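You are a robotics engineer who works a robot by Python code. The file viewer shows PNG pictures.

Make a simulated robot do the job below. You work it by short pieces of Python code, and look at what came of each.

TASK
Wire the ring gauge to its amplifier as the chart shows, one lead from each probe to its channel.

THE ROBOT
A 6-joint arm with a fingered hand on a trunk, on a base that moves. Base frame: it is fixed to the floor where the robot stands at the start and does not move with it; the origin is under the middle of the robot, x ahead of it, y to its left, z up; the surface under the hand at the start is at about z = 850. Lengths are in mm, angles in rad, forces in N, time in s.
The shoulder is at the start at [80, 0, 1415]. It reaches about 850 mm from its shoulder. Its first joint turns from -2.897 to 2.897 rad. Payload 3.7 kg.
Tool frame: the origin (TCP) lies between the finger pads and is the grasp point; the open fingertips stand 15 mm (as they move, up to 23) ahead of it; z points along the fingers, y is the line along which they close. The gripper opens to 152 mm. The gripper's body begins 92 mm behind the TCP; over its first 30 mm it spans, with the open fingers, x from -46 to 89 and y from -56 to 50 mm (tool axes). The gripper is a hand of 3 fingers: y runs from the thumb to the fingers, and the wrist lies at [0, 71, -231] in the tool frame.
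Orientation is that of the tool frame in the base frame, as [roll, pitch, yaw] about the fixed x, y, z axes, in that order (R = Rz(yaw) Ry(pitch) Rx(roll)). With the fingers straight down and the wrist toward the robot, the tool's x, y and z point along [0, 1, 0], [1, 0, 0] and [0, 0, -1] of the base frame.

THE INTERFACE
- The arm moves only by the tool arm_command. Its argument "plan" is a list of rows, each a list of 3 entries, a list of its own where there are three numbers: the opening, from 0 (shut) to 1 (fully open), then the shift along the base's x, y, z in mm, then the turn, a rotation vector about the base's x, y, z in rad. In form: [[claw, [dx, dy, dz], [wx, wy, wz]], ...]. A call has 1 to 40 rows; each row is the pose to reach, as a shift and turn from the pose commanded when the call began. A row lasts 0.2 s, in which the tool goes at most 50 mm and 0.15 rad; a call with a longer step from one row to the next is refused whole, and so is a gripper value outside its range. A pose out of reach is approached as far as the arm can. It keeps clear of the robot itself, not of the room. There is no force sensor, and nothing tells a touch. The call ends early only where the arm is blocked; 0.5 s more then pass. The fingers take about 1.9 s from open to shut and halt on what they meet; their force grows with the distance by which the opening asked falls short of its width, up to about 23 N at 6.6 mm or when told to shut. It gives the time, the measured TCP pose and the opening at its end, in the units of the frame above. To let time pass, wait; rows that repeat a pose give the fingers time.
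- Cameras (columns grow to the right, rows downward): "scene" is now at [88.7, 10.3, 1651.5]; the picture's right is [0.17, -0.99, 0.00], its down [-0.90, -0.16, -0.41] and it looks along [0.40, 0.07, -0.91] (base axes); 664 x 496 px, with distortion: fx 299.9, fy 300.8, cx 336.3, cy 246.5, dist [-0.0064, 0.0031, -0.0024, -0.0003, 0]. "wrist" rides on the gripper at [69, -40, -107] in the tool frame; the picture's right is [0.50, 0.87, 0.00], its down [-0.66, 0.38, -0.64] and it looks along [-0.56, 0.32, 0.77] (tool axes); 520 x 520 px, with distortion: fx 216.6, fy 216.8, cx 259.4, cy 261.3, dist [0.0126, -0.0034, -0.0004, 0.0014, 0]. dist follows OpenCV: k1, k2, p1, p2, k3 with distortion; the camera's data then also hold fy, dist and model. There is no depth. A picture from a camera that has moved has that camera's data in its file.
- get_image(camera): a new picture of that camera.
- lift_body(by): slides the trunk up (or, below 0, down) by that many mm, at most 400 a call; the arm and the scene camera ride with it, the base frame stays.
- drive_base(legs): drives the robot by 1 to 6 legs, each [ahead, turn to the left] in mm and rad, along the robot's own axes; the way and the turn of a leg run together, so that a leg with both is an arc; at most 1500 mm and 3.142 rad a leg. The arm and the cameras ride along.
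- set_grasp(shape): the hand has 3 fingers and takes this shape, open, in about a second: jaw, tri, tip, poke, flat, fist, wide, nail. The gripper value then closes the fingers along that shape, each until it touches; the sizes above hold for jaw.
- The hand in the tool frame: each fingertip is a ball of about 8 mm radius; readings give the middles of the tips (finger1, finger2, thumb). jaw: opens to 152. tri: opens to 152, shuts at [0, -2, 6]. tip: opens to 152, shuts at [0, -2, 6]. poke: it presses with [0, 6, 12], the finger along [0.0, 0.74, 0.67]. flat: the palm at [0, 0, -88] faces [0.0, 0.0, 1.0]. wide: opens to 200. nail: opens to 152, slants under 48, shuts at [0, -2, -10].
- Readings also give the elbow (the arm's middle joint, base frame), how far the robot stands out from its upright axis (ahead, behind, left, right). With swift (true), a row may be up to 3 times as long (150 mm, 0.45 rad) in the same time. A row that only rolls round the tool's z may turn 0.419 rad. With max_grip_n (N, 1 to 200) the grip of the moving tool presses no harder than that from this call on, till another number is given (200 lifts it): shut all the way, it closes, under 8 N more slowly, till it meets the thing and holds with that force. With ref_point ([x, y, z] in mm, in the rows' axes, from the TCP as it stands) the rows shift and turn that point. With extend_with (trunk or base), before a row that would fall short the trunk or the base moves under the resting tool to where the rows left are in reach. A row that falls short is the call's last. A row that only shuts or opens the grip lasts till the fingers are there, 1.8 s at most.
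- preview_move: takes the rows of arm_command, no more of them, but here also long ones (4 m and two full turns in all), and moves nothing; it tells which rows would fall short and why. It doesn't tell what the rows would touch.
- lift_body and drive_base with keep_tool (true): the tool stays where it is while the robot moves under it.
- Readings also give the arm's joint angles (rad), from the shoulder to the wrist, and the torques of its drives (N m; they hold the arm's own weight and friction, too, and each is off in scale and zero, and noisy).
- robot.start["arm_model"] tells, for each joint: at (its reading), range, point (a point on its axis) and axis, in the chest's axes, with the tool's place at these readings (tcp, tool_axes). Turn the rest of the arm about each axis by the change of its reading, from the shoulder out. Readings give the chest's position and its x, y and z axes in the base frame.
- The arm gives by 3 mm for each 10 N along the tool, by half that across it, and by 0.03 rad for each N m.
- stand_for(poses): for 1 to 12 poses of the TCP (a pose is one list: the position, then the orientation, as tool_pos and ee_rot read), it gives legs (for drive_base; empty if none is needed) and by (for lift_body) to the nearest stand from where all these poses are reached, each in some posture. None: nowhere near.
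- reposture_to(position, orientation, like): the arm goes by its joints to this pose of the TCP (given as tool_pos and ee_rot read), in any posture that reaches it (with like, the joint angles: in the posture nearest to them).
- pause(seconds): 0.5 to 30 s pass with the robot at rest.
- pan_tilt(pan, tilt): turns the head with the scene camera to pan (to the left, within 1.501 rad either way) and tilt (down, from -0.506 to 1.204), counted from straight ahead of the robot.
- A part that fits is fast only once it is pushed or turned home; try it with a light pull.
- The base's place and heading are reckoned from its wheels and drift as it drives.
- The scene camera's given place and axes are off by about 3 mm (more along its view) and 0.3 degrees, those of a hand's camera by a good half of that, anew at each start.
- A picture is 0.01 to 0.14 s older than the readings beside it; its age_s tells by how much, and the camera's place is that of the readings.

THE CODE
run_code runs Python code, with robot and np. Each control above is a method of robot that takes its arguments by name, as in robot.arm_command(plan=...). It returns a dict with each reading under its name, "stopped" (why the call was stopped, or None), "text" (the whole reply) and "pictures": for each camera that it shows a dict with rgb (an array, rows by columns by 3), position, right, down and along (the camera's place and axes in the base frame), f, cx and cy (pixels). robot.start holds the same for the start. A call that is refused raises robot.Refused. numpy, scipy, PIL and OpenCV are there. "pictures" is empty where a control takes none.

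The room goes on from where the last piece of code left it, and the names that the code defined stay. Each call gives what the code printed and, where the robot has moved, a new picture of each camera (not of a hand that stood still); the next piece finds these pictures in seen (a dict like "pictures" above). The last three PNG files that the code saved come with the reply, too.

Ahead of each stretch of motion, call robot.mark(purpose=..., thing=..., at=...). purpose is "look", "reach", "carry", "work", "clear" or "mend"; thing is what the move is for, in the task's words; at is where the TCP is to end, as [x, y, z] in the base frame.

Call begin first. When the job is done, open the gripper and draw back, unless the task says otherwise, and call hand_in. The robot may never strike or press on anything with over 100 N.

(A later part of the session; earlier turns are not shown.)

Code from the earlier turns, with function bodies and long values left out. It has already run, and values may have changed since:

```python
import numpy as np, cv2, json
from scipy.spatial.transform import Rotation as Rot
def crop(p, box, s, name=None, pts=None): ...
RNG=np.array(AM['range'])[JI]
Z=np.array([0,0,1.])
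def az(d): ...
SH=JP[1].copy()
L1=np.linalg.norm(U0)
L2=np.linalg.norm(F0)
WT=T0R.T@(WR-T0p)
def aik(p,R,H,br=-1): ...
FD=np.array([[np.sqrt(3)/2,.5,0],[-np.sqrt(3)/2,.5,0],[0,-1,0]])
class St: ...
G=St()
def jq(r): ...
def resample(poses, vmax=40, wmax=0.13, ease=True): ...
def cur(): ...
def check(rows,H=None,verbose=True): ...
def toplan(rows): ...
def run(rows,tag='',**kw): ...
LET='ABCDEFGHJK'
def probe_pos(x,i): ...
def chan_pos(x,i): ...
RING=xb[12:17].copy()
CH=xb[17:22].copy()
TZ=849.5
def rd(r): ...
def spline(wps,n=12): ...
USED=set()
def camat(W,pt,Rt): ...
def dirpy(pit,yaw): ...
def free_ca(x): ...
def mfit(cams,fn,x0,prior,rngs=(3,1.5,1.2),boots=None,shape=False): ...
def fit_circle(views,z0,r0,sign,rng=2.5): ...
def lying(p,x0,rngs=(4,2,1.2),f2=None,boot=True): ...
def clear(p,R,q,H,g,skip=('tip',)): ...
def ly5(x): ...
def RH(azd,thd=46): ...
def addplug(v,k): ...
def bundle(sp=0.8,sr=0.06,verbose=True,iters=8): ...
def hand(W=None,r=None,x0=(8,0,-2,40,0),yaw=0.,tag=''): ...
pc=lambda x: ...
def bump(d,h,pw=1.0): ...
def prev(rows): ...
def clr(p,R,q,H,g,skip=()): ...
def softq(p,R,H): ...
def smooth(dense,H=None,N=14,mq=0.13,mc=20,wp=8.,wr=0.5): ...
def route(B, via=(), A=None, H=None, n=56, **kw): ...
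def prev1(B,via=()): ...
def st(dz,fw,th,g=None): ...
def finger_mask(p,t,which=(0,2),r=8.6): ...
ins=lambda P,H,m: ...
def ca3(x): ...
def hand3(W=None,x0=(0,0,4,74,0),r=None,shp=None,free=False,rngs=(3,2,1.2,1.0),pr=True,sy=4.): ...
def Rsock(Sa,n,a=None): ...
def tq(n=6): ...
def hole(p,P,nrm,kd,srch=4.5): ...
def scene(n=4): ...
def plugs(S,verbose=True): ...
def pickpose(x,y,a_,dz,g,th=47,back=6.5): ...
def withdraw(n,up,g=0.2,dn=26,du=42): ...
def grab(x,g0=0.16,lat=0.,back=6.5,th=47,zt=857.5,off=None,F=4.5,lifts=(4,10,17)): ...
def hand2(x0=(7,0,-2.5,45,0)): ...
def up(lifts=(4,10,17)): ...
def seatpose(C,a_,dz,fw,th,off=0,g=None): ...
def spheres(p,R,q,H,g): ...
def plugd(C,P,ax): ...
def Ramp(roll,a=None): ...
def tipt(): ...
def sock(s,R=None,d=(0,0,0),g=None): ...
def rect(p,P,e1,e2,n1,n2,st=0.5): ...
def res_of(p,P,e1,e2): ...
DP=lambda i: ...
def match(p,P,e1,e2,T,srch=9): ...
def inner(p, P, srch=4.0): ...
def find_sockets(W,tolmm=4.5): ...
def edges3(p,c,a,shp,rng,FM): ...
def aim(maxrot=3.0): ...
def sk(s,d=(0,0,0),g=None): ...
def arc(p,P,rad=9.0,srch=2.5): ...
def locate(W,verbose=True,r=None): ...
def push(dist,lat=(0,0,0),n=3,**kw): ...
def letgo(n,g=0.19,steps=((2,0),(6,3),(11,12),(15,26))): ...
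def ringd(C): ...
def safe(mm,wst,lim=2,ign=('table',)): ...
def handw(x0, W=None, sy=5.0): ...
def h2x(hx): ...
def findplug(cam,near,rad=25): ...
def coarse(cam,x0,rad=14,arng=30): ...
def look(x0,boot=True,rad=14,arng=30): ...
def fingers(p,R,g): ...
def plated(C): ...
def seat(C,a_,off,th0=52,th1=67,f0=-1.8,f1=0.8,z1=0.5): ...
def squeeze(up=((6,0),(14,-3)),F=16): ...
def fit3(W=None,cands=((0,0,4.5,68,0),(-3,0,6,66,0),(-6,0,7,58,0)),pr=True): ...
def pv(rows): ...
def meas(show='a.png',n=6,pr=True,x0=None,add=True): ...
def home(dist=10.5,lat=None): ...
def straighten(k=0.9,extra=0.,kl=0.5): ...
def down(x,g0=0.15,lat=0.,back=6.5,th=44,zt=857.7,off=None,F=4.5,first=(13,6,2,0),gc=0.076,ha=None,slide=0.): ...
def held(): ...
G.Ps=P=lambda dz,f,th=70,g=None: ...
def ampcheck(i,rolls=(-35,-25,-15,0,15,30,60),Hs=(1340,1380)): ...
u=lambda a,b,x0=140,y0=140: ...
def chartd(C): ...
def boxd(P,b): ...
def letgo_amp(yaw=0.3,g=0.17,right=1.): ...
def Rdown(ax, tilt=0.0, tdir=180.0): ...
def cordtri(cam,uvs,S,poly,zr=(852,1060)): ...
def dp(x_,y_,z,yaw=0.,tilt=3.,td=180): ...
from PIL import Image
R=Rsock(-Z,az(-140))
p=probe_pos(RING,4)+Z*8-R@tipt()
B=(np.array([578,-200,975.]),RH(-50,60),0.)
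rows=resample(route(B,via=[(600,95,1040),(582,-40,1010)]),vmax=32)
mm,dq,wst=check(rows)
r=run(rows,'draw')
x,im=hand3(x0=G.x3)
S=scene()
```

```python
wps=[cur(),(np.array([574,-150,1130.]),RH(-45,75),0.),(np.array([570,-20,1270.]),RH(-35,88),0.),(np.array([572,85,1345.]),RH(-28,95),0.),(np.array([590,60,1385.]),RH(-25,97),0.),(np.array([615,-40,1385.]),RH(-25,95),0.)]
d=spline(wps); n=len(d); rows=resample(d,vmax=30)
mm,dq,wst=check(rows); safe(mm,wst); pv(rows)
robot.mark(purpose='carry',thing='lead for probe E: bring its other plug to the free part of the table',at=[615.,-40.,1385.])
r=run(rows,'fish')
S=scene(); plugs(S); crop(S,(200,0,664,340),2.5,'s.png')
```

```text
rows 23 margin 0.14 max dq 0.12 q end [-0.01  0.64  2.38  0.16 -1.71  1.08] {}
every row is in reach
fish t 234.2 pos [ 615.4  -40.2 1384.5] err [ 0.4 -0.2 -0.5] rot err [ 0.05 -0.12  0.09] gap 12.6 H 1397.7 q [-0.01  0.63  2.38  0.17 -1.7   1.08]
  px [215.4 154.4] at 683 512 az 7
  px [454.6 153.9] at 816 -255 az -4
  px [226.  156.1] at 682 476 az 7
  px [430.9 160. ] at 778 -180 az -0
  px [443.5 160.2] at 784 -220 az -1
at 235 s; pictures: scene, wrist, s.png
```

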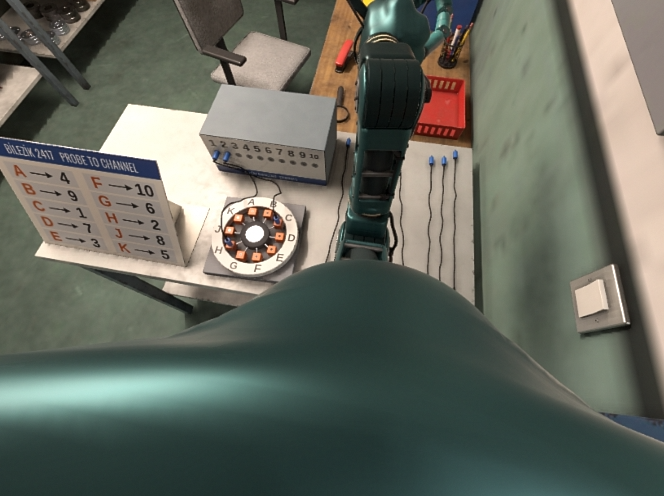

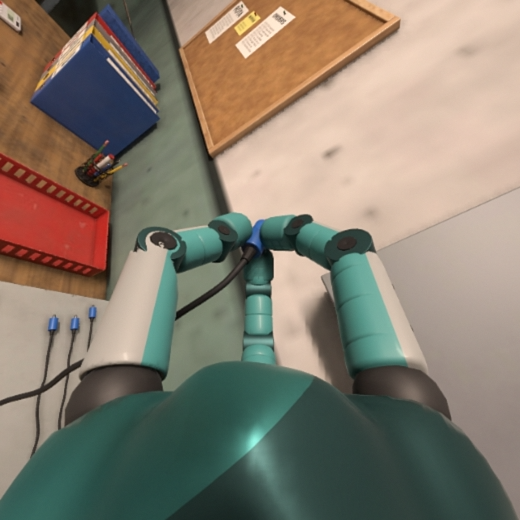

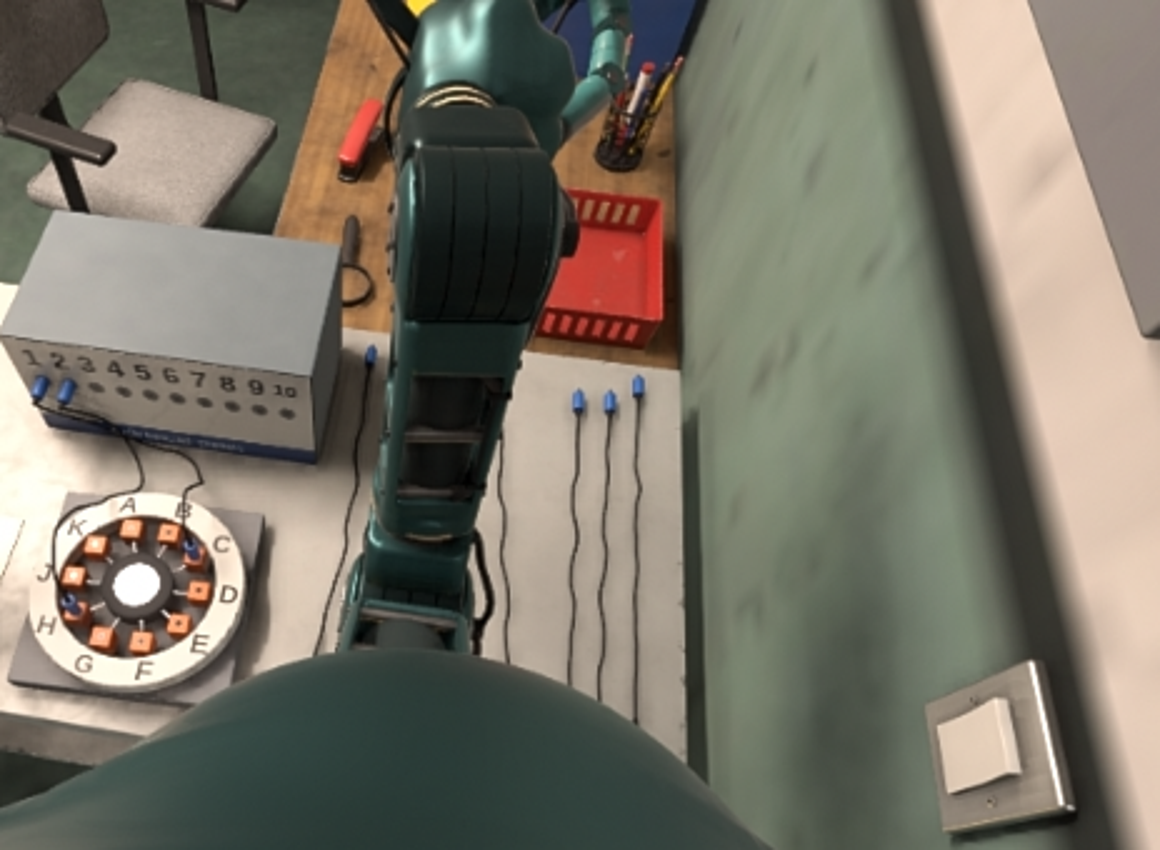

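```python
x,im=hand3(x0=G.x3)
G.S=probe_pos(RING,4); G.Sa=-Z; G.Rs=Rsock(-Z,az(-140)); B=sock(9)
robot.mark(purpose='carry',thing='plug of lead to probe E',at=[float(v) for v in B[0]])
A1=(np.array([642,-55,1325.]),RH(-28,88),0.); A2=(np.array([615,-52,1280.]),RH(-32,80),0.)
d1=spline([cur(),A1,A2]); d2=route(B,via=[(550,-25,1215),(450,80,1110),(385,200,1020),B[0]+[0,-2,35]],A=A2)
rows=resample(d1+d2[1:],vmax=36); mm,dq,wst=check(rows); safe(mm,wst); pv(rows)
print(np.array([np.r_[k[0],aik(k[0],k[1],G.H)[0]] for k in rows]).round(2))
```

```text
x3 [-2.49 -0.31  4.85 72.53  4.94] res 0.20 n 46/50 tipdist [12.74 13.64 13.38] pin tip [ 5.39  1.96 31.04] 
rows 36 margin 0.13 max dq 0.13 q end [-0.96 -0.01  2.04 -0.83 -1.52 -1.92] {'plate': (50, 'knuck', 35), 'ring': (30, 'knuck', 35), 'p2': (52, 'knuck', 35)}
would fall short: row 17, 18, 19, 20, 21, 22, 23, 24, 25, 26, 27, 28, 29, 30, 31, 32, 33, 34, 35, 36 (row 17: the arm would meet the robot's body; short by 19.0 mm and 0.122 rad; another posture of the arm reaches the la
[[ 626.21  -45.1  1372.09   -0.      0.63    2.33    0.16   -1.67    1.09]
 [ 640.45  -53.68 1340.83    0.01    0.59    2.26    0.16   -1.61    1.11]
 [ 636.78  -54.79 1306.2    -0.01    0.56    2.25    0.11   -1.64    1.17]
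 [ 614.51  -51.89 1279.49   -0.04    0.51    2.3     0.06   -1.71    1.24]
 [ 601.64  -48.48 1266.08   -0.05    0.41    2.35    0.03   -1.65    1.11]
 [ 588.98  -43.79 1252.82   -0.07    0.31    2.38    0.     -1.59    0.99]
 [ 576.52  -38.09 1239.7    -0.08    0.22    2.41   -0.03   -1.52    0.87]
 [ 564.26  -31.62 1226.72   -0.09    0.13    2.42   -0.06   -1.45    0.75]
 [ 552.2   -24.61 1213.89   -0.1     0.04    2.43   -0.08   -1.37    0.64]
 [ 540.15  -16.43 1201.15   -0.12   -0.03    2.44   -0.11   -1.3     0.53]
 [ 528.02   -6.51 1188.51   -0.13   -0.11    2.44   -0.15   -1.24    0.43]
 [ 515.94    4.77 1176.03   -0.15   -0.17    2.44   -0.18   -1.18    0.33]
 [ 504.08   17.02 1163.76   -0.18   -0.23    2.44   -0.22   -1.14    0.24]
 [ 492.57   29.9  1151.74   -0.21   -0.28    2.44   -0.26   -1.11    0.15]
 [ 481.53   43.09 1139.98   -0.24   -0.33    2.43   -0.3    -1.08    0.07]
 [ 471.05   56.32 1128.51   -0.27   -0.36    2.43   -0.35   -1.07   -0.01]
 [ 461.23   69.35 1117.34   -0.31   -0.39    2.43   -0.39   -1.06   -0.09]
 [ 452.19   81.9  1106.53   -0.34   -0.41    2.43   -0.43   -1.07   -0.18]
 [ 443.56   94.83 1096.16   -0.38   -0.43    2.43   -0.47   -1.08   -0.26]
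 [ 435.11  108.56 1086.22   -0.43   -0.43    2.44   -0.51   -1.11   -0.34]
 [ 426.92  122.73 1076.62   -0.49   -0.43    2.44   -0.55   -1.14   -0.43]
 [ 419.11  136.96 1067.27   -0.54   -0.42    2.44   -0.59   -1.19   -0.51]
 [ 411.72  150.92 1058.05   -0.6    -0.41    2.44   -0.62   -1.24   -0.61]
 [ 404.83  164.32 1048.88   -0.66   -0.38    2.43   -0.65   -1.29   -0.71]
 [ 398.53  176.83 1039.66   -0.71   -0.35    2.42   -0.68   -1.34   -0.81]
 [ 392.9   188.17 1030.31   -0.76   -0.32    2.41   -0.7    -1.38   -0.92]
 [ 387.98  198.12 1020.76   -0.79   -0.29    2.39   -0.73   -1.43   -1.04]
 [ 383.61  206.96 1010.97   -0.83   -0.25    2.37   -0.74   -1.46   -1.15]
 [ 379.28  215.78 1000.96   -0.86   -0.21    2.33   -0.76   -1.49   -1.26]
 [ 375.44  223.71  990.78   -0.89   -0.17    2.3    -0.78   -1.52   -1.37]
 [ 372.79  229.38  980.46   -0.92   -0.13    2.25   -0.8    -1.54   -1.48]
 [ 371.64  232.15  970.06   -0.93   -0.1     2.21   -0.81   -1.54   -1.6 ]
 [ 371.4   233.04  959.52   -0.94   -0.07    2.16   -0.81   -1.54   -1.71]
 [ 371.17  233.62  948.8    -0.95   -0.04    2.1    -0.82   -1.54   -1.81]
 [ 370.99  233.8   940.67   -0.96   -0.02    2.06   -0.83   -1.53   -1.88]
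 [ 370.91  233.83  936.86   -0.96   -0.01    2.04   -0.83   -1.52   -1.92]]
at 243 s; pictures: scene, wrist
```

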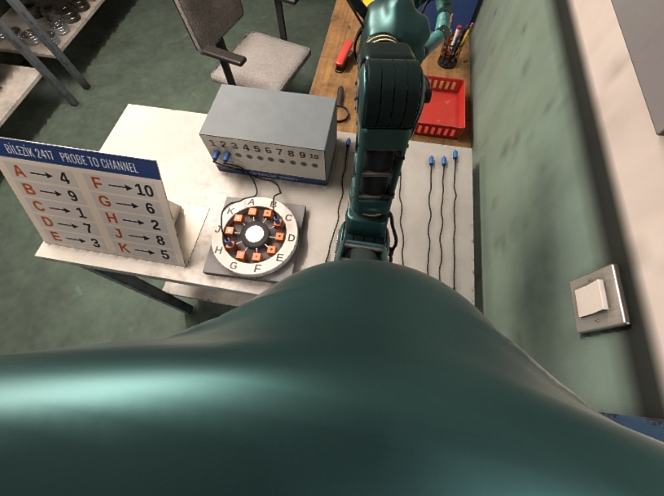

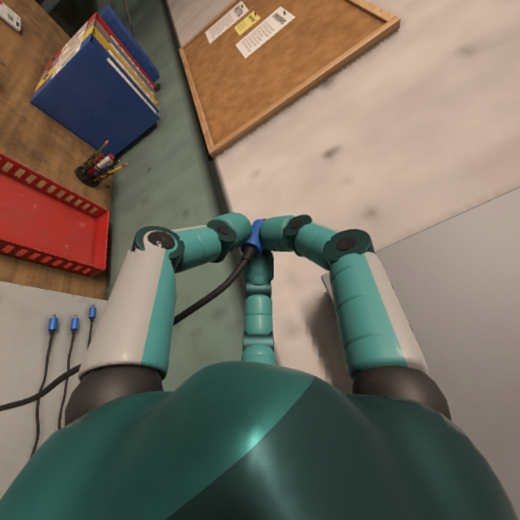

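```python
print(RNG[1]); RNG0=RNG.copy(); RNG[1,0]=-0.40
d2=route(B,via=[(570,-25,1205),(490,85,1100),(405,200,1015),B[0]+[0,-2,35]],A=A2); RNG[:]=RNG0
rows=resample(d1+d2[1:],vmax=36); mm,dq,wst=check(rows); safe(mm,wst); ok=pv(rows)
print(min(aik(k[0],k[1],G.H)[0][1] for k in rows))
if ok:
    r=run(rows,'to E'); rd(r); G.TL=[]; e=meas()
    S=scene(); plugs(S); crop(S,(170,80,480,300),4,'s.png')
```

```text
[-1.15  2.16]
rows 36 margin 0.13 max dq 0.13 q end [-0.96 -0.01  2.04 -0.83 -1.52 -1.92] {'plate': (50, 'knuck', 35), 'ring': (30, 'knuck', 35), 'p2': (52, 'knuck', 35)}
would fall short: row 30, 31, 32, 33, 34, 35, 36 (row 30: joint 6 at its end (1 is at the shoulder); short by 7.0 mm and 2.566 rad; another posture of the arm reaches the last pose; with extend_with the robot looks for a
-0.21733785087056923
at 243 s; pictures: scene, wrist
```

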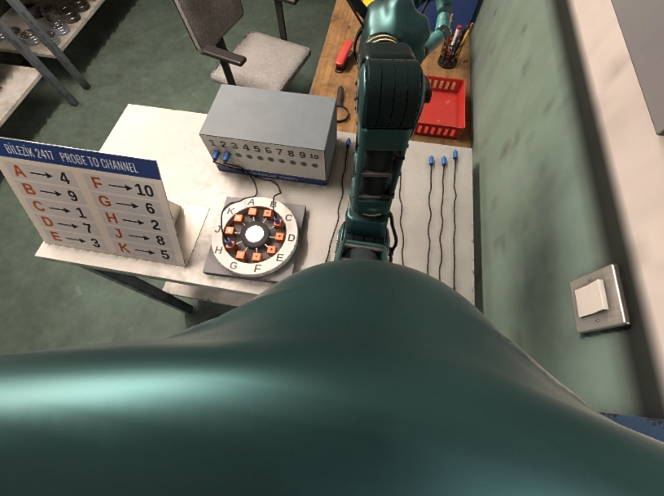

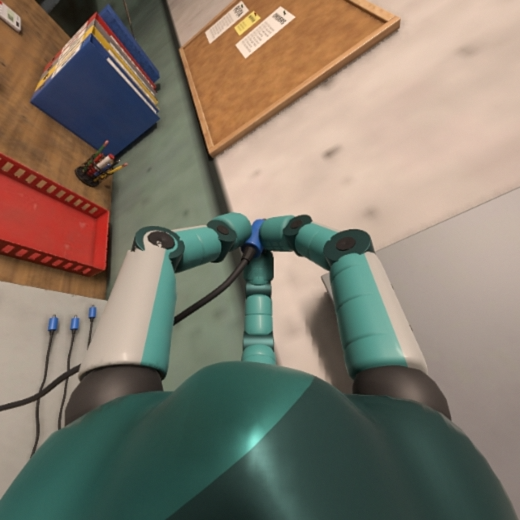

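```python
print(np.array([np.r_[k[0],aik(k[0],k[1],G.H)[0]] for k in rows]).round(2)); print(RNG)
print(robot.preview_move(plan=toplan(rows))['text'])
```

```text
[[ 626.17  -45.07 1372.16   -0.      0.63    2.33    0.16   -1.67    1.09]
 [ 640.4   -53.64 1341.08    0.01    0.59    2.26    0.16   -1.61    1.11]
 [ 636.98  -54.8  1306.58   -0.01    0.56    2.25    0.11   -1.63    1.17]
 [ 614.82  -51.94 1279.67   -0.04    0.51    2.3     0.06   -1.71    1.24]
 [ 606.19  -48.87 1264.14   -0.04    0.44    2.33    0.06   -1.69    1.11]
 [ 597.53  -44.44 1249.06   -0.05    0.36    2.36    0.05   -1.67    0.99]
 [ 588.82  -38.93 1234.46   -0.05    0.29    2.38    0.04   -1.64    0.86]
 [ 580.06  -32.62 1220.35   -0.05    0.22    2.39    0.03   -1.61    0.73]
 [ 571.22  -25.74 1206.75   -0.05    0.16    2.4     0.02   -1.58    0.6 ]
 [ 562.33  -17.72 1193.62   -0.05    0.1     2.41    0.01   -1.55    0.48]
 [ 553.4    -7.61 1180.81   -0.06    0.04    2.42   -0.01   -1.53    0.35]
 [ 544.45    4.12 1168.35   -0.07   -0.01    2.43   -0.03   -1.5     0.24]
 [ 535.48   16.99 1156.22   -0.09   -0.05    2.43   -0.05   -1.48    0.12]
 [ 526.51   30.59 1144.42   -0.11   -0.09    2.43   -0.07   -1.46    0.02]
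 [ 517.52   44.51 1132.95   -0.13   -0.12    2.43   -0.1    -1.45   -0.09]
 [ 508.53   58.41 1121.82   -0.16   -0.15    2.43   -0.13   -1.44   -0.19]
 [ 499.53   71.96 1111.     -0.18   -0.17    2.43   -0.16   -1.43   -0.3 ]
 [ 490.52   84.77 1100.54   -0.21   -0.19    2.44   -0.19   -1.43   -0.4 ]
 [ 481.38   97.49 1090.49   -0.24   -0.2     2.44   -0.22   -1.43   -0.5 ]
 [ 472.04  110.75 1080.86   -0.28   -0.21    2.44   -0.26   -1.44   -0.59]
 [ 462.58  124.31 1071.57   -0.33   -0.22    2.44   -0.3    -1.45   -0.68]
 [ 453.1   137.9  1062.55   -0.38   -0.22    2.43   -0.34   -1.46   -0.77]
 [ 443.68  151.22 1053.69   -0.43   -0.21    2.43   -0.38   -1.48   -0.86]
 [ 434.4   164.03 1044.92   -0.49   -0.2     2.42   -0.42   -1.5    -0.95]
 [ 425.33  176.1  1036.16   -0.54   -0.19    2.41   -0.47   -1.52   -1.03]
 [ 416.58  187.12 1027.32   -0.6    -0.18    2.39   -0.51   -1.54   -1.12]
 [ 408.21  196.85 1018.35   -0.65   -0.16    2.37   -0.55   -1.56   -1.21]
 [ 399.73  205.63 1009.31   -0.7    -0.14    2.35   -0.59   -1.57   -1.3 ]
 [ 390.15  214.43 1000.45   -0.76   -0.13    2.33   -0.64   -1.59   -1.39]
 [ 381.07  222.39  991.51   -0.82   -0.11    2.3    -0.68   -1.6    -1.47]
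 [ 374.14  228.53  982.24   -0.86   -0.09    2.26   -0.72   -1.6    -1.56]
 [ 371.17  231.73  972.37   -0.9    -0.07    2.22   -0.75   -1.6    -1.65]
 [ 371.01  232.82  961.63   -0.92   -0.05    2.17   -0.77   -1.58   -1.74]
 [ 370.96  233.53  950.14   -0.94   -0.03    2.11   -0.8    -1.55   -1.83]
 [ 370.92  233.78  941.13   -0.96   -0.01    2.06   -0.82   -1.53   -1.89]
 [ 370.91  233.83  936.86   -0.96   -0.01    2.04   -0.83   -1.52   -1.92]]
[[-2.86  2.86]
 [-1.15  2.16]
 [ 0.03  2.57]
 [-2.86  2.86]
 [-2.01  0.96]
 [-3.    3.  ]]
would fall short: row 30, 31, 32, 33, 34, 35, 36 (row 30: joint 6 at its end (1 is at the shoulder); short by 7.0 mm and 2.566 rad; another posture of the arm reaches the last pose; with extend_with the robot looks for a place from which the rows are in reach)
fingertips at the last pose, as now bent (base frame): [[364.0, 228.0, 930.0], [369.0, 247.0, 932.0], [385.0, 229.0, 933.0]]
at 243 s; pictures: scene, wrist
```

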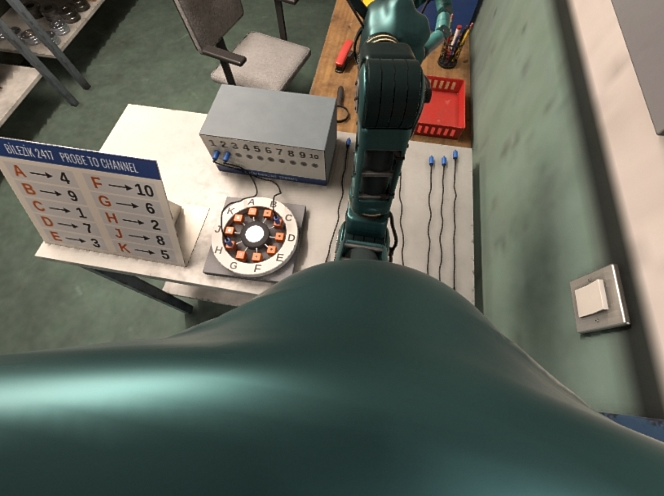

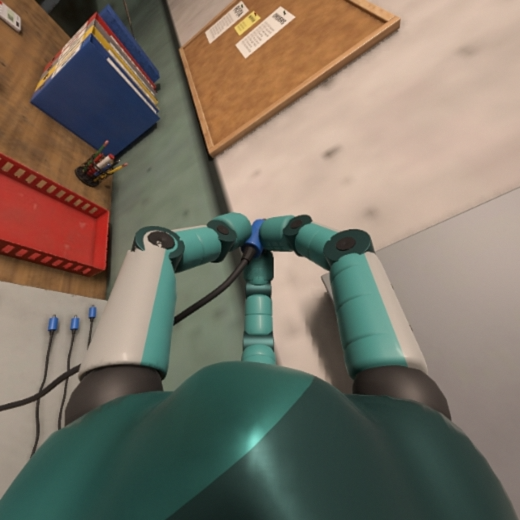

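```python
def toplan(rows):
    out=[]; pv_=np.zeros(3)
    for p,R,g in rows:
        v=Rot.from_matrix(R@G.R.T).as_rotvec(); n=np.linalg.norm(v)
        if n>1e-6 and np.linalg.norm(v-2*np.pi*v/n-pv_)<np.linalg.norm(v-pv_): v=v-2*np.pi*v/n
        pv_=v; out.append([float(np.clip(g,0,1)),[float(z) for z in p-G.p],[float(z) for z in v]])
    return out
ok=pv(rows)
if ok:
    r=run(rows,'to E'); rd(r); G.TL=[]; e=meas()
    S=scene(); plugs(S); crop(S,(170,80,480,300),4,'s.png')
```

```text
every row is in reach
to E t 251.1 pos [370.1 234.4 937.2] err [-0.81  0.57  0.34] rot err [ 0.11 -0.09  0.06] gap 13.9 H 1397.7 q [-0.96 -0.01  2.04 -0.83 -1.52 -1.91]
   tips [[10.1, 0.6, 3.4], [-5.5, 11.4, 4.8], [-7.1, -12.2, 4.8]] pinch 23.6 gap 13.9 tq [0.0, 6.0, 1.89, 4.22, -0.66, 0.71, 0.25]
  x3 [-2.25 -0.56  4.03 75.    3.43] res 0.21 n 42/52 tipdist [12.63 12.39 12.26] pin tip [ 4.35  0.97 30.62] 
  locate p1 p5 p6 p8 p9 arc 0 sd [0.28 0.29 0.31] res 0.7 tool-cmd [-0.69 -0.12 -0.71]
  tip-socket [ 0.55 -0.12  9.1 ] axis off 2.9 deg [ 0.05  0.01 -1.  ]
  px [360.5 140.8] at 819 54 az -4
  px [370.3 146.4] at 801 19 az 4
  px [399.6 146.5] at 817 -76 az 3
  px [215.5 154.4] at 683 512 az 2
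  px [454.6 153.9] at 816 -255 az -4
  px [226.  156.2] at 682 476 az 3
  px [430.9 160. ] at 778 -180 az -0
  px [443.5 160.2] at 784 -220 az -1
  px [370.9 190.9] at 628 -4 az -14
at 251 s; pictures: scene, wrist, a.png, s.png
```

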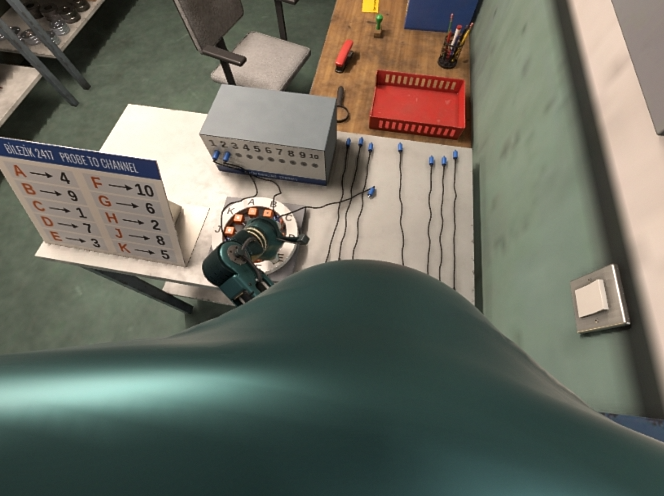

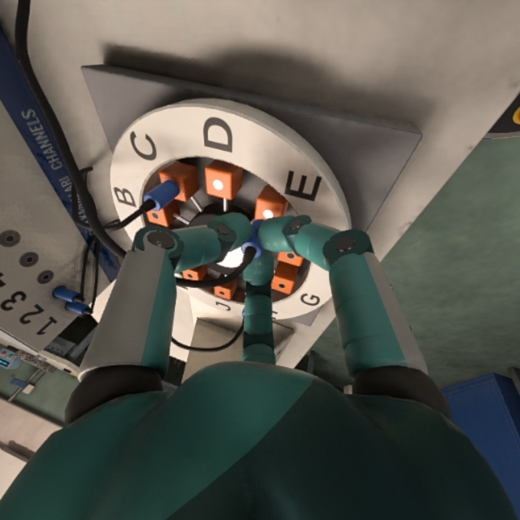

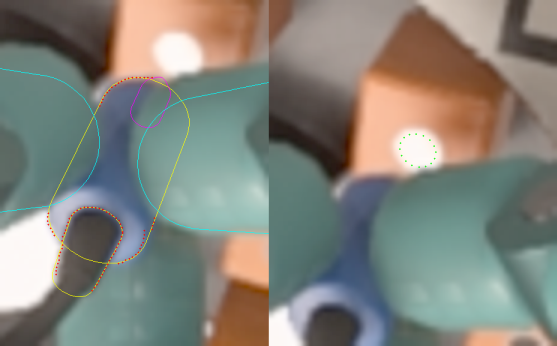

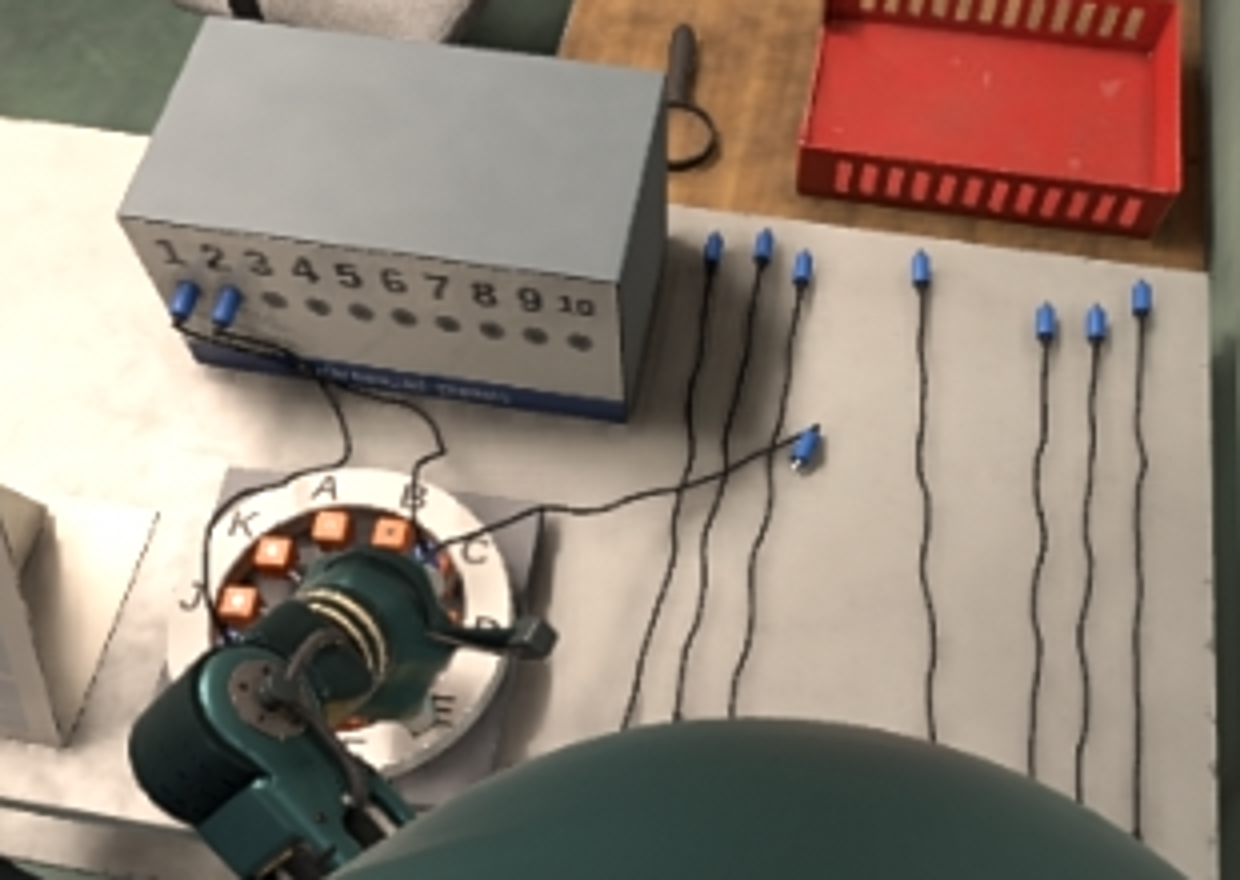

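```python
print(L1,L2,SH,WT)
print(G.r['text'][-1500:])
for H in (1150,1250,1340):
  for a_ in (135,150,165,180):
    print(H,a_,[round(float(aik(*pickpose(628,-4,a_,0,0.1,th=th)[:2],H)[1]),2) for th in (25,30,35,44)])
```

```text
343.1385284215054 264.0945658041382 [79.9 -0.2  0.1] [   0.02   70.73 -230.51]
clock: 251.1
tool_pos: [370.1, 234.4, 937.2]
ee_rot: [-2.909, 0.22, -1.907]
finger_gap: 13.9
shape: tip
fingertips: [[8.4, 5.6, 3.4], [-10.5, 7.1, 4.8], [-0.1, -14.1, 4.8]]
joint angles: [-0.963, -0.014, 0.0, 2.039, -0.829, -1.518, -1.913]
joint torques: [0.0, 6.0, 1.89, 4.22, -0.66, 0.71, 0.25]
elbow: [95.3, 24.0, 1054.7]
joints allow a turn about the tool's z of: [0.698, -0.873]
trunk travel left (down, up): [-761.0, 79.0]
robot x, y, heading: [0.0, 0.1, -0.003]
stands out: [419.0, 268.0, 304.0, 304.0]
chest position: [-0.9, 0.2, 1397.7]
chest axes: [[1.0, 0.0, -0.0001], [0.0, 1.0, -0.0001], [0.0001, 0.0001, 1.0]]
head pan, tilt: [0.171, 1.15]
1150 135 [-0.34, -0.49, -0.64, -0.91]
1150 150 [-0.32, -0.5, -0.68, -0.99]
1150 165 [-0.25, -0.45, -0.64, -0.98]
1150 180 [-0.13, -0.34, -0.54, -0.89]
1250 135 [-0.51, -0.67, -0.83, -1.11]
1250 150 [-0.49, -0.67, -0.86, -1.18]
1250 165 [-0.42, -0.62, -0.82, -1.17]
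1250 180 [-0.31, -0.52, -0.72, -1.09]
1340 135 [-0.78, -0.94, -1.1, -1.4]
1340 150 [-0.77, -0.95, -1.14, -1.47]
1340 165 [-0.7, -0.9, -1.1, -1.46]
1340 180 [-0.59, -0.8, -1.01, -1.38]
at 251 s; pictures: none, as the robot has not moved
```

```python
res=[]
T=np.array([560,-22,868.])
for x_ in (300,330,360,390):
  for y_ in (-40,-70):
    for a_ in (-170,-140,-110,-80):
      for pit in (90,70,50,30):
        ax=az(a_)*np.cos(np.radians(pit))-Z*np.sin(np.radians(pit)); R=Rsock(ax,az(a_)+Z*0.3 if pit<90 else az(a_))
        h=np.hypot(T[0]-x_,T[1]-y_); dirn=None
        L=450
        for it in range(3):
            z_=T[2]+np.sqrt(L*L-h*h); dirn=(T-[x_,y_,z_])/L; bend=np.arccos(np.clip(-ax@dirn,-1,1)); L=455-28*(bend-np.sin(bend))*1.3
        p=np.array([x_,y_,z_]); q,m=aik(p,R,G.H)
        if q is not None and m>0.12 and q[1]>-0.2: res.append((np.abs(q-jq(G.r)).sum(),x_,y_,round(z_),a_,pit,round(np.degrees(bend)),q.round(2),round(m,2)))
res.sort(key=lambda t:t[0])
for t in res[:40]: print(t[1:])
```

```text
at 251 s; pictures: none, as the robot has not moved
```

```python
res=[]
for x_ in (260,300,330,360,390,420,450):
  for y_ in (-40,-100,-160):
    for a_ in (-170,-140,-110,-80,-50,-20):
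      for pit in (90,70,50,30,0):
        ax=az(a_)*np.cos(np.radians(pit))-Z*np.sin(np.radians(pit)); R=Rsock(ax,az(a_)*np.sin(np.radians(pit))+Z*np.cos(np.radians(pit)))
        h=np.hypot(T[0]-x_,T[1]-y_); L=450
        for it in range(3):
            z_=T[2]+np.sqrt(max(L*L-h*h,1)); dirn=(T-[x_,y_,z_])/L; bend=np.arccos(np.clip(-ax@dirn,-1,1)); L=455-28*(bend-np.sin(bend))*1.3
        p=np.array([x_,y_,z_]); q,m=aik(p,R,G.H)
        if q is not None and m>0.05 and q[1]>-0.3 and clear(p,R,q,G.H,0)['wall'][0]>15: res.append((np.abs(q-jq(G.r)).sum(),x_,y_,round(z_),a_,pit,round(np.degrees(bend)),q.round(2),round(m,2)))
res.sort(key=lambda t:(t[1],t[0]))
import itertools
for k,gp in itertools.groupby(res,key=lambda t:t[1]):
    for t in list(gp)[:6]: print(t[1:])
```

```text
(450, -160, 1277, -110, 0, 68, array([-0.17,  0.65,  2.06, -1.12, -1.94,  1.8 ]), np.float64(0.07))
at 251 s; pictures: none, as the robot has not moved
```

```python
T=np.array([548,140,866.])
print(np.linalg.norm(G.p-[648,-10,858]))
for p in ([400,380,1080],[420,350,1130],[440,330,1170],[400,300,1170],[380,330,1130]):
  for a_,pit in ((-140,90),(-120,70),(-90,60),(-60,50)):
    ax=az(a_)*np.cos(np.radians(pit))-Z*np.sin(np.radians(pit)); R=Rsock(ax,az(a_)*np.sin(np.radians(pit))+Z*np.cos(np.radians(pit))); p=np.array(p,float)
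    q,m=aik(p,R,G.H); print(p,a_,pit,'dist %.0f'%np.linalg.norm(p-T),q,round(m,2),{k:v for k,v in clear(p,R,q,G.H,0).items() if v[0]<50})
for pp in ((555,122,-55),(545,125,-55),(530,122,-50),(560,125,-60),(520,125,-45)):
    P_=pickpose(*pp,0,0.15,th=44); q,m=aik(P_[0],P_[1],1340); print(pp,round(m,2),{k:v for k,v in clear(P_[0],P_[1],q,1340,0.15).items() if v[0]<30})
```

```text
377.4281691549342
[ 400.  380. 1080.] -140 90 dist 354 [-1.08  0.58  1.76 -0.89 -1.84 -2.11] 0.17 {}
[ 400.  380. 1080.] -120 70 dist 354 [-1.02  0.72  1.55 -0.67 -1.86 -2.5 ] 0.15 {}
[ 400.  380. 1080.] -90 60 dist 354 [-1.03  0.72  1.56 -0.48 -1.77 -2.96] 0.04 {'chart': (45, 'fing')}
[ 400.  380. 1080.] -60 50 dist 354 [-1.06  0.66  1.64 -0.33 -1.73  2.84] 0.16 {'chart': (36, 'fing')}
[ 420.  350. 1130.] -140 90 dist 361 [-1.01  0.64  1.88 -0.88 -1.92 -2.29] 0.09 {}
[ 420.  350. 1130.] -120 70 dist 361 [-0.95  0.78  1.66 -0.67 -1.96 -2.65] 0.05 {}
[ 420.  350. 1130.] -90 60 dist 361 [-0.96  0.78  1.67 -0.46 -1.9  -3.09] -0.08 {}
[ 420.  350. 1130.] -60 50 dist 361 [-0.99  0.72  1.76 -0.3  -1.88  2.74] 0.13 {}
[ 440.  330. 1170.] -140 90 dist 374 [-0.94  0.72  1.92 -0.87 -1.97 -2.41] 0.04 {}
[ 440.  330. 1170.] -120 70 dist 374 [-0.89  0.86  1.69 -0.66 -2.02 -2.75] -0.01 {}
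[ 440.  330. 1170.] -90 60 dist 374 [-0.89  0.85  1.7  -0.44 -1.97  3.11] -0.11 {}
[ 440.  330. 1170.] -60 50 dist 374 [-0.92  0.8   1.79 -0.28 -1.98  2.67] 0.03 {}
[ 400.  300. 1170.] -140 90 dist 374 [-0.98  0.65  2.13 -0.95 -2.06 -2.52] -0.05 {}
[ 400.  300. 1170.] -120 70 dist 374 [-0.92  0.77  1.92 -0.74 -2.14 -2.85] -0.13 {}
[ 400.  300. 1170.] -90 60 dist 374 [-0.92  0.77  1.93 -0.5  -2.11  3.05] -0.1 {}
[ 400.  300. 1170.] -60 50 dist 374 [-0.96  0.72  2.01 -0.32 -2.11  2.64] -0.11 {}
[ 380.  330. 1130.] -140 90 dist 366 [-1.07  0.57  2.05 -0.96 -2.   -2.35] 0.01 {}
[ 380.  330. 1130.] -120 70 dist 366 [-1.    0.7   1.85 -0.73 -2.06 -2.7 ] -0.06 {}
[ 380.  330. 1130.] -90 60 dist 366 [-1.01  0.7   1.86 -0.51 -2.01 -3.11] -0.11 {}
[ 380.  330. 1130.] -60 50 dist 366 [-1.04  0.65  1.93 -0.35 -1.99  2.74] 0.02 {}
(555, 122, -55) 0.69 {'amp': (26, 'cam'), 'table': (0, 'knuck'), 'plate': (13, 'fing'), 'ring': (11, 'palm'), 'p2': (15, 'palm')}
(545, 125, -55) 0.67 {'table': (0, 'knuck'), 'plate': (4, 'fing'), 'ring': (8, 'palm'), 'p2': (7, 'palm')}
(530, 122, -50) 0.77 {'table': (0, 'knuck'), 'plate': (-5, 'fing'), 'ring': (7, 'palm'), 'p2': (3, 'palm')}
(560, 125, -60) 0.58 {'amp': (13, 'cam'), 'table': (0, 'knuck'), 'plate': (20, 'fing'), 'ring': (12, 'palm'), 'p2': (20, 'palm')}
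(520, 125, -45) 0.78 {'table': (0, 'knuck'), 'plate': (-9, 'fing'), 'ring': (0, 'fing'), 'p2': (2, 'palm')}
at 251 s; pictures: none, as the robot has not moved
```

```python
res=[]
T=np.array([600,-22,872.])
for x_ in (420,450,480,510,540):
  for y_ in (0,-40,-80):
    for a_ in (-130,-110,-90,-70,-50,-30,0):
      for pit in (30,15,0,-20,-40):
        ax=az(a_)*np.cos(np.radians(pit))-Z*np.sin(np.radians(pit)); R=Rsock(ax,az(a_)*np.sin(np.radians(pit))+Z*np.cos(np.radians(pit)))
        tl=np.array([x_,y_,0])-ax*40; h=np.hypot(T[0]-tl[0],T[1]-tl[1]); L=440
        z_=T[2]+np.sqrt(max(L*L-h*h,1))
        p=np.array([x_,y_,z_]); q,m=aik(p,R,G.H)
        if q is not None and m>0.08 and q[1]>-0.3 and clear(p,R,q,G.H,0)['wall'][0]>15: res.append((-h,x_,y_,round(z_),a_,pit,round(np.degrees(np.arctan2(T[1]-tl[1],T[0]-tl[0]))),q.round(2),round(float(m),2)))
res.sort(key=lambda t:t[0])
for t in res[:25]: print(round(-t[0]),t[1:])
```

```text
218 (420, -80, 1254, 0, -40, 15, array([ 0.91, -0.19,  2.43,  1.58, -1.55, -0.02]), 0.14)
205 (420, 0, 1261, -50, -40, -13, array([-0.71, -0.21,  2.48, -1.14, -1.08,  1.65]), 0.08)
201 (420, 0, 1263, -70, -20, -17, array([-0.78,  0.21,  2.4 , -1.23, -1.67,  1.62]), 0.17)
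197 (420, 0, 1265, -70, -40, -15, array([-0.75,  0.03,  2.25, -1.42, -1.37,  1.73]), 0.31)
193 (420, -80, 1268, -70, -40, 9, array([-0.48, -0.1 ,  2.4 , -1.22, -1.18,  1.65]), 0.16)
191 (420, -40, 1268, -70, -40, -3, array([-0.63, -0.04,  2.34, -1.33, -1.29,  1.69]), 0.22)
190 (450, -80, 1269, 0, -40, 18, array([ 0.8 , -0.11,  2.42,  1.5 , -1.47,  0.05]), 0.15)
190 (420, 0, 1269, -90, -20, -18, array([-0.71,  0.4 ,  2.1 , -1.44, -1.8 ,  1.76]), 0.21)
188 (420, 0, 1270, -90, -40, -16, array([-0.69,  0.24,  1.99, -1.61, -1.6 ,  1.8 ]), 0.41)
182 (420, -80, 1273, -90, -40, 9, array([-0.49,  0.13,  2.16, -1.48, -1.44,  1.73]), 0.41)
181 (420, -80, 1273, -90, -20, 6, array([-0.51,  0.31,  2.28, -1.3 , -1.71,  1.64]), 0.28)
181 (420, -40, 1273, -90, -20, -6, array([-0.62,  0.35,  2.2 , -1.38, -1.76,  1.69]), 0.25)
180 (420, -40, 1273, -90, -40, -4, array([-0.6 ,  0.18,  2.08, -1.55, -1.52,  1.76]), 0.48)
177 (420, 0, 1275, -110, -40, -17, array([-0.59,  0.43,  1.69, -1.75, -1.81,  1.87]), 0.2)
176 (450, 0, 1275, -50, -40, -15, array([-0.61, -0.11,  2.45, -1.02, -1.06,  1.54]), 0.11)
173 (450, 0, 1277, -70, -20, -19, array([-0.71,  0.29,  2.34, -1.17, -1.65,  1.58]), 0.23)
172 (420, -80, 1277, -110, -40, 10, array([-0.42,  0.33,  1.87, -1.66, -1.66,  1.81]), 0.35)
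170 (420, -40, 1278, -110, -40, -4, array([-0.51,  0.38,  1.8 , -1.71, -1.73,  1.83]), 0.27)
169 (420, -80, 1278, -110, -20, 8, array([-0.43,  0.49,  1.97, -1.49, -1.84,  1.8 ]), 0.17)
168 (450, 0, 1279, -70, -40, -18, array([-0.68,  0.11,  2.21, -1.36, -1.33,  1.68]), 0.36)
168 (420, -40, 1279, -110, -20, -6, array([-0.52,  0.53,  1.89, -1.54, -1.9 ,  1.85]), 0.11)
164 (420, -80, 1280, -130, -40, 12, array([-0.31,  0.52,  1.56, -1.77, -1.88,  1.91]), 0.13)
164 (450, -40, 1280, -70, -20, -6, array([-0.59,  0.25,  2.43, -1.08, -1.62,  1.51]), 0.13)
163 (450, -80, 1281, -70, -40, 10, array([-0.42,  0.  ,  2.35, -1.16, -1.16,  1.58]), 0.21)
161 (480, -80, 1281, 0, -40, 21, array([ 0.71, -0.02,  2.38,  1.43, -1.41,  0.11]), 0.18)
at 251 s; pictures: none, as the robot has not moved
```

```python
e=meas(); aim()
robot.mark(purpose='work',thing='plug into probe E',at=[float(v) for v in sk(-9)[0]])
r=run([sk(4),sk(1.5),sk(0.3),sk(-1.5),sk(-4)],'in'); rd(r); e=meas()
```

```text
x3 [-2.27 -0.55  4.05 75.01  3.43] res 0.23 n 42/50 tipdist [12.65 12.38 12.26] pin tip [ 4.33  0.97 30.64] 
  locate p1 p6 p8 p9 arc 0 sd [0.33 0.34 0.33] res 0.7 tool-cmd [-0.7  -0.14 -0.7 ]
  tip-socket [ 0.56 -0.12  9.09] axis off 3.0 deg [ 0.05  0.01 -1.  ]
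in t 252.5 pos [371.8 234.  925.3] err [ 0.38 -0.21  1.34] rot err [-0.11 -0.31 -0.09] gap 13.7 H 1398.3 q [-0.95 -0.    2.   -0.81 -1.52 -1.92]
   tips [[8.6, -0.9, 3.5], [-5.5, 11.4, 4.8], [-6.6, -11.3, 6.1]] pinch 22.8 gap 13.7 tq [0.87, 5.36, 2.06, 2.93, -0.33, 0.67, 0.14]
  x3 [-2.55 -0.4   4.03 74.95  3.45] res 0.16 n 42/49 tipdist [12.39 12.17 12.05] pin tip [ 4.07  1.13 30.61] 
  locate p5 p6 p8 arc 0 sd [0.28 0.43 0.45] res 0.1 tool-cmd [-0.98 -0.15  1.53]
  tip-socket [-0.06  0.14 -1.68] axis off 1.0 deg [ 0.02 -0.   -1.  ]
at 252 s; pictures: scene, wrist, a.png
```

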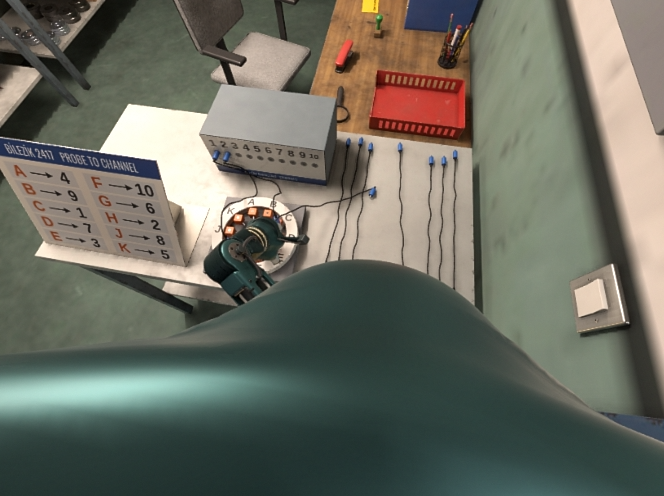

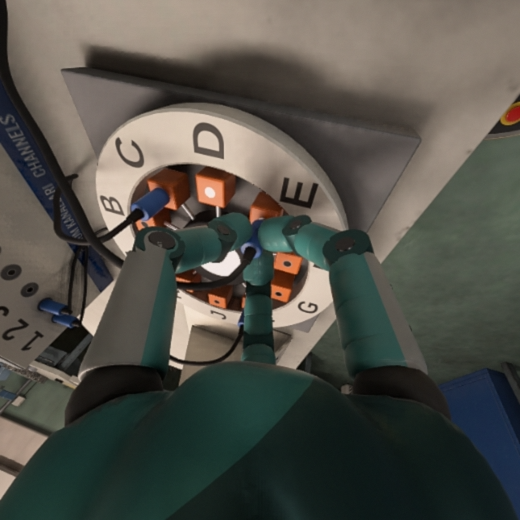

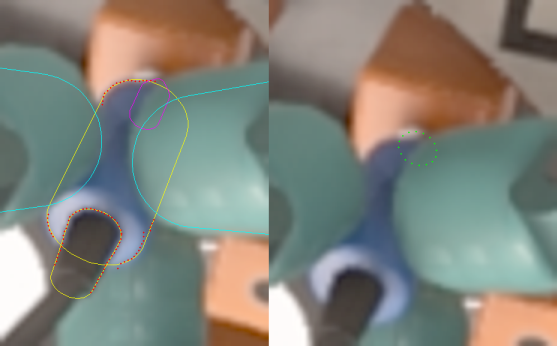

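```python
ok=home(10.3); print(ok)
```

```text
push t 253.6 pos [371.  233.8 917.3] err [-0.45 -0.34  3.64] rot err [ 0.25 -0.32  0.16] gap 13.8 H 1398.3 q [-0.95 -0.01  1.97 -0.81 -1.49 -1.89]
   tips [[8.1, -0.6, 3.2], [-5.5, 11.4, 4.8], [-6.6, -11.3, 6.1]] pinch 22.8 gap 13.8 tq [0.53, 4.31, 1.84, 1.78, 0.61, 0.1, 0.14]
  x3 [-2.66 -0.4   3.5  73.5   3.29] res 0.18 n 44/52 tipdist [12.47 12.13 12.01] pin tip [ 4.43  1.04 29.93] 
  locate p5 p6 p8 arc 0 sd [0.27 0.43 0.44] res 0.4 tool-cmd [-0.58 -0.21  4.24]
  tip-socket [ 0.01 -0.31 -8.69] axis off 1.0 deg [ 0.   -0.02 -1.  ]
  depth 8.7, give 4.9
push t 254.4 pos [371.4 234.1 918.4] err [-0.05 -0.04 -2.21] rot err [0.04 0.11 0.06] gap 13.5 H 1396.9 q [-0.95 -0.01  1.98 -0.8  -1.5  -1.9 ]
   tips [[9.0, -1.0, 3.4], [-5.5, 11.4, 4.8], [-6.6, -11.3, 6.1]] pinch 22.8 gap 13.5 tq [0.8, 6.68, 1.6, 4.22, -0.7, 0.81, 0.17]
  x3 [-2.64 -0.41  4.23 74.47  3.4 ] res 0.15 n 41/49 tipdist [12.47 12.16 12.01] pin tip [ 4.24  1.12 30.75] 
  locate p5 p6 p8 arc 0 sd [0.28 0.44 0.44] res 0.6 tool-cmd [-0.45 -0.37 -1.77]
  tip-socket [ 0.22 -0.3  -8.53] axis off 0.6 deg [ 0.01 -0.01 -1.  ]
  pulled: depth 8.5, give -1.1
True
at 254 s; pictures: scene, wrist, a.png
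```

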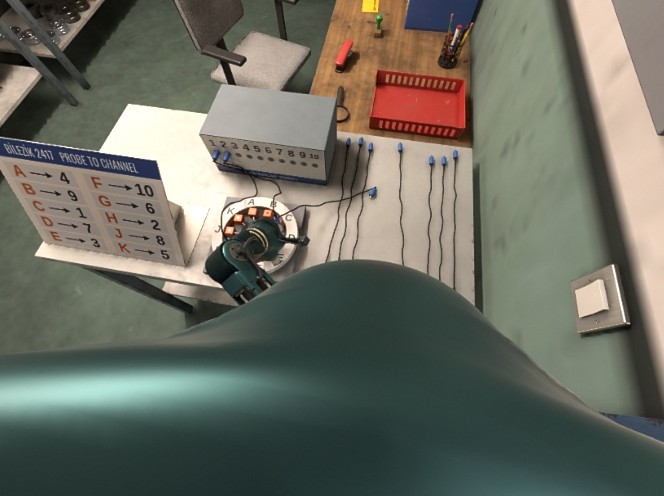

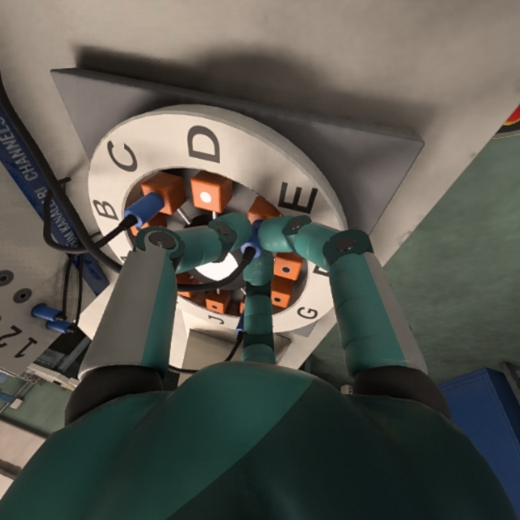

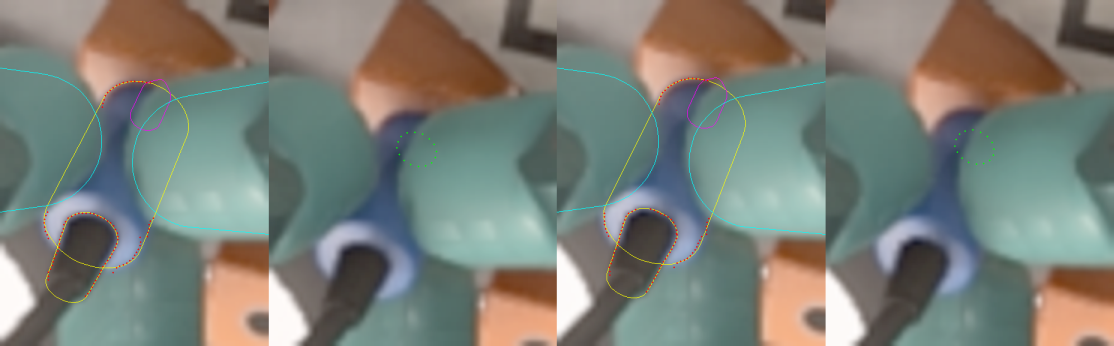

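```python
USED.add(('p',4))
S=scene(); print(coarse(S,[628,-6,165],rad=9,arng=20))
def Rpush(h=-60,td=165,tau=22): return Rot.from_rotvec(np.cross(Z,az(td))*np.radians(tau)).as_matrix()@RH(h,0)
def pusher(P,R,g=0.5): return (np.array(P,float)-R@(FD[1]*(8+77.5*g)+[0,0,6]),R,g)
Rp=Rpush(); B=pusher([625,12,TZ+45],Rp)
print([ (B[0]+Rp@(d*46.75+[0,0,6])).round() for d in FD])
for H in (1270,1300,1330):
    print(H,[ (aik(*pusher([x_,y_,TZ+12.5],Rp)[:2],H)[1]).round(2) for x_,y_ in ((625,12),(650,-45))],[aik(*pickpose(662,-32,a_,0,0.15,th=44)[:2],H)[1].round(2) for a_ in (-45,-60,-75)])
Bh=(B[0]+[0,0,100],B[1],B[2])
w=withdraw(az(-140),Z,g=0.2)
d=route(Bh,via=[(365,185,1030),(450,80,1045)],A=w[-1]); rows=w+resample(d); mm,dq,wst=check(rows); pv(rows)
print(np.array([np.r_[k[0],aik(k[0],k[1],G.H)[0]] for k in rows]).round(2)[::2])
```

```text
[630.52  -9.34 164.87]
[array([690., -27., 925.]), array([625.,  12., 896.]), array([691.,  54., 917.])]
1270 [np.float64(0.65), np.float64(0.66)] [np.float64(0.68), np.float64(0.75), np.float64(0.7)]
1300 [np.float64(0.73), np.float64(0.7)] [np.float64(0.78), np.float64(0.85), np.float64(0.62)]
1330 [np.float64(0.81), np.float64(0.58)] [np.float64(0.89), np.float64(0.75), np.float64(0.48)]
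rows 45 margin 0.12 max dq 0.15 q end [ 0.05  0.6   1.45  0.56 -1.37  1.99] {'amp': (52, 'fing', 39), 'table': (54, 'knuck', 1), 'plate': (32, 'knuck', 1), 'ring': (12, 'knuck', 1), 'p4': (9, 'knuck', 0), 'p2': (42, 'knuck', 1)}
every row is in reach
[[ 371.45  234.14  920.61   -0.95   -0.      1.98   -0.8    -1.51   -1.91]
 [ 368.47  231.63  931.11   -0.95   -0.      2.03   -0.8    -1.54   -1.94]
 [ 351.54  217.43  962.61   -0.97   -0.03    2.18   -0.81   -1.64   -2.02]
 [ 352.84  213.86  978.92   -0.96   -0.05    2.26   -0.84   -1.7    -1.87]
 [ 356.29  207.41  999.06   -0.95   -0.08    2.34   -0.87   -1.75   -1.67]
 [ 361.14  199.25 1015.2    -0.94   -0.12    2.4    -0.89   -1.78   -1.44]
 [ 366.8   189.62 1024.83   -0.94   -0.17    2.44   -0.89   -1.79   -1.17]
 [ 374.13  177.07 1028.78   -0.92   -0.24    2.44   -0.86   -1.77   -0.88]
 [ 385.1   159.78 1032.26   -0.87   -0.29    2.44   -0.81   -1.72   -0.6 ]
 [ 398.83  139.92 1035.32   -0.79   -0.33    2.43   -0.73   -1.65   -0.36]
 [ 414.44  119.75 1037.83   -0.7    -0.34    2.41   -0.65   -1.58   -0.15]
 [ 431.12  101.3  1039.65   -0.61   -0.34    2.39   -0.55   -1.52    0.05]
 [ 448.14   86.51 1040.73   -0.54   -0.3     2.36   -0.45   -1.49    0.24]
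 [ 465.37   75.53 1041.05   -0.48   -0.25    2.33   -0.36   -1.48    0.43]
 [ 483.95   65.11 1040.78   -0.43   -0.19    2.29   -0.26   -1.48    0.62]
 [ 503.93   55.15 1039.9    -0.37   -0.11    2.25   -0.16   -1.5     0.8 ]
 [ 525.3    45.81 1038.41   -0.3    -0.02    2.2    -0.05   -1.51    0.99]
 [ 548.     37.27 1036.27   -0.24    0.08    2.14    0.06   -1.53    1.18]
 [ 572.01   29.71 1033.47   -0.17    0.19    2.05    0.17   -1.54    1.37]
 [ 597.24   23.33 1030.01   -0.1     0.3     1.93    0.28   -1.52    1.57]
 [ 623.6    18.28 1025.89   -0.04    0.41    1.78    0.39   -1.49    1.75]
 [ 650.97   14.72 1021.11    0.02    0.53    1.58    0.5    -1.42    1.91]
 [ 666.4    13.43 1018.22    0.05    0.6     1.45    0.56   -1.37    1.99]]
at 254 s; pictures: scene, wrist
```

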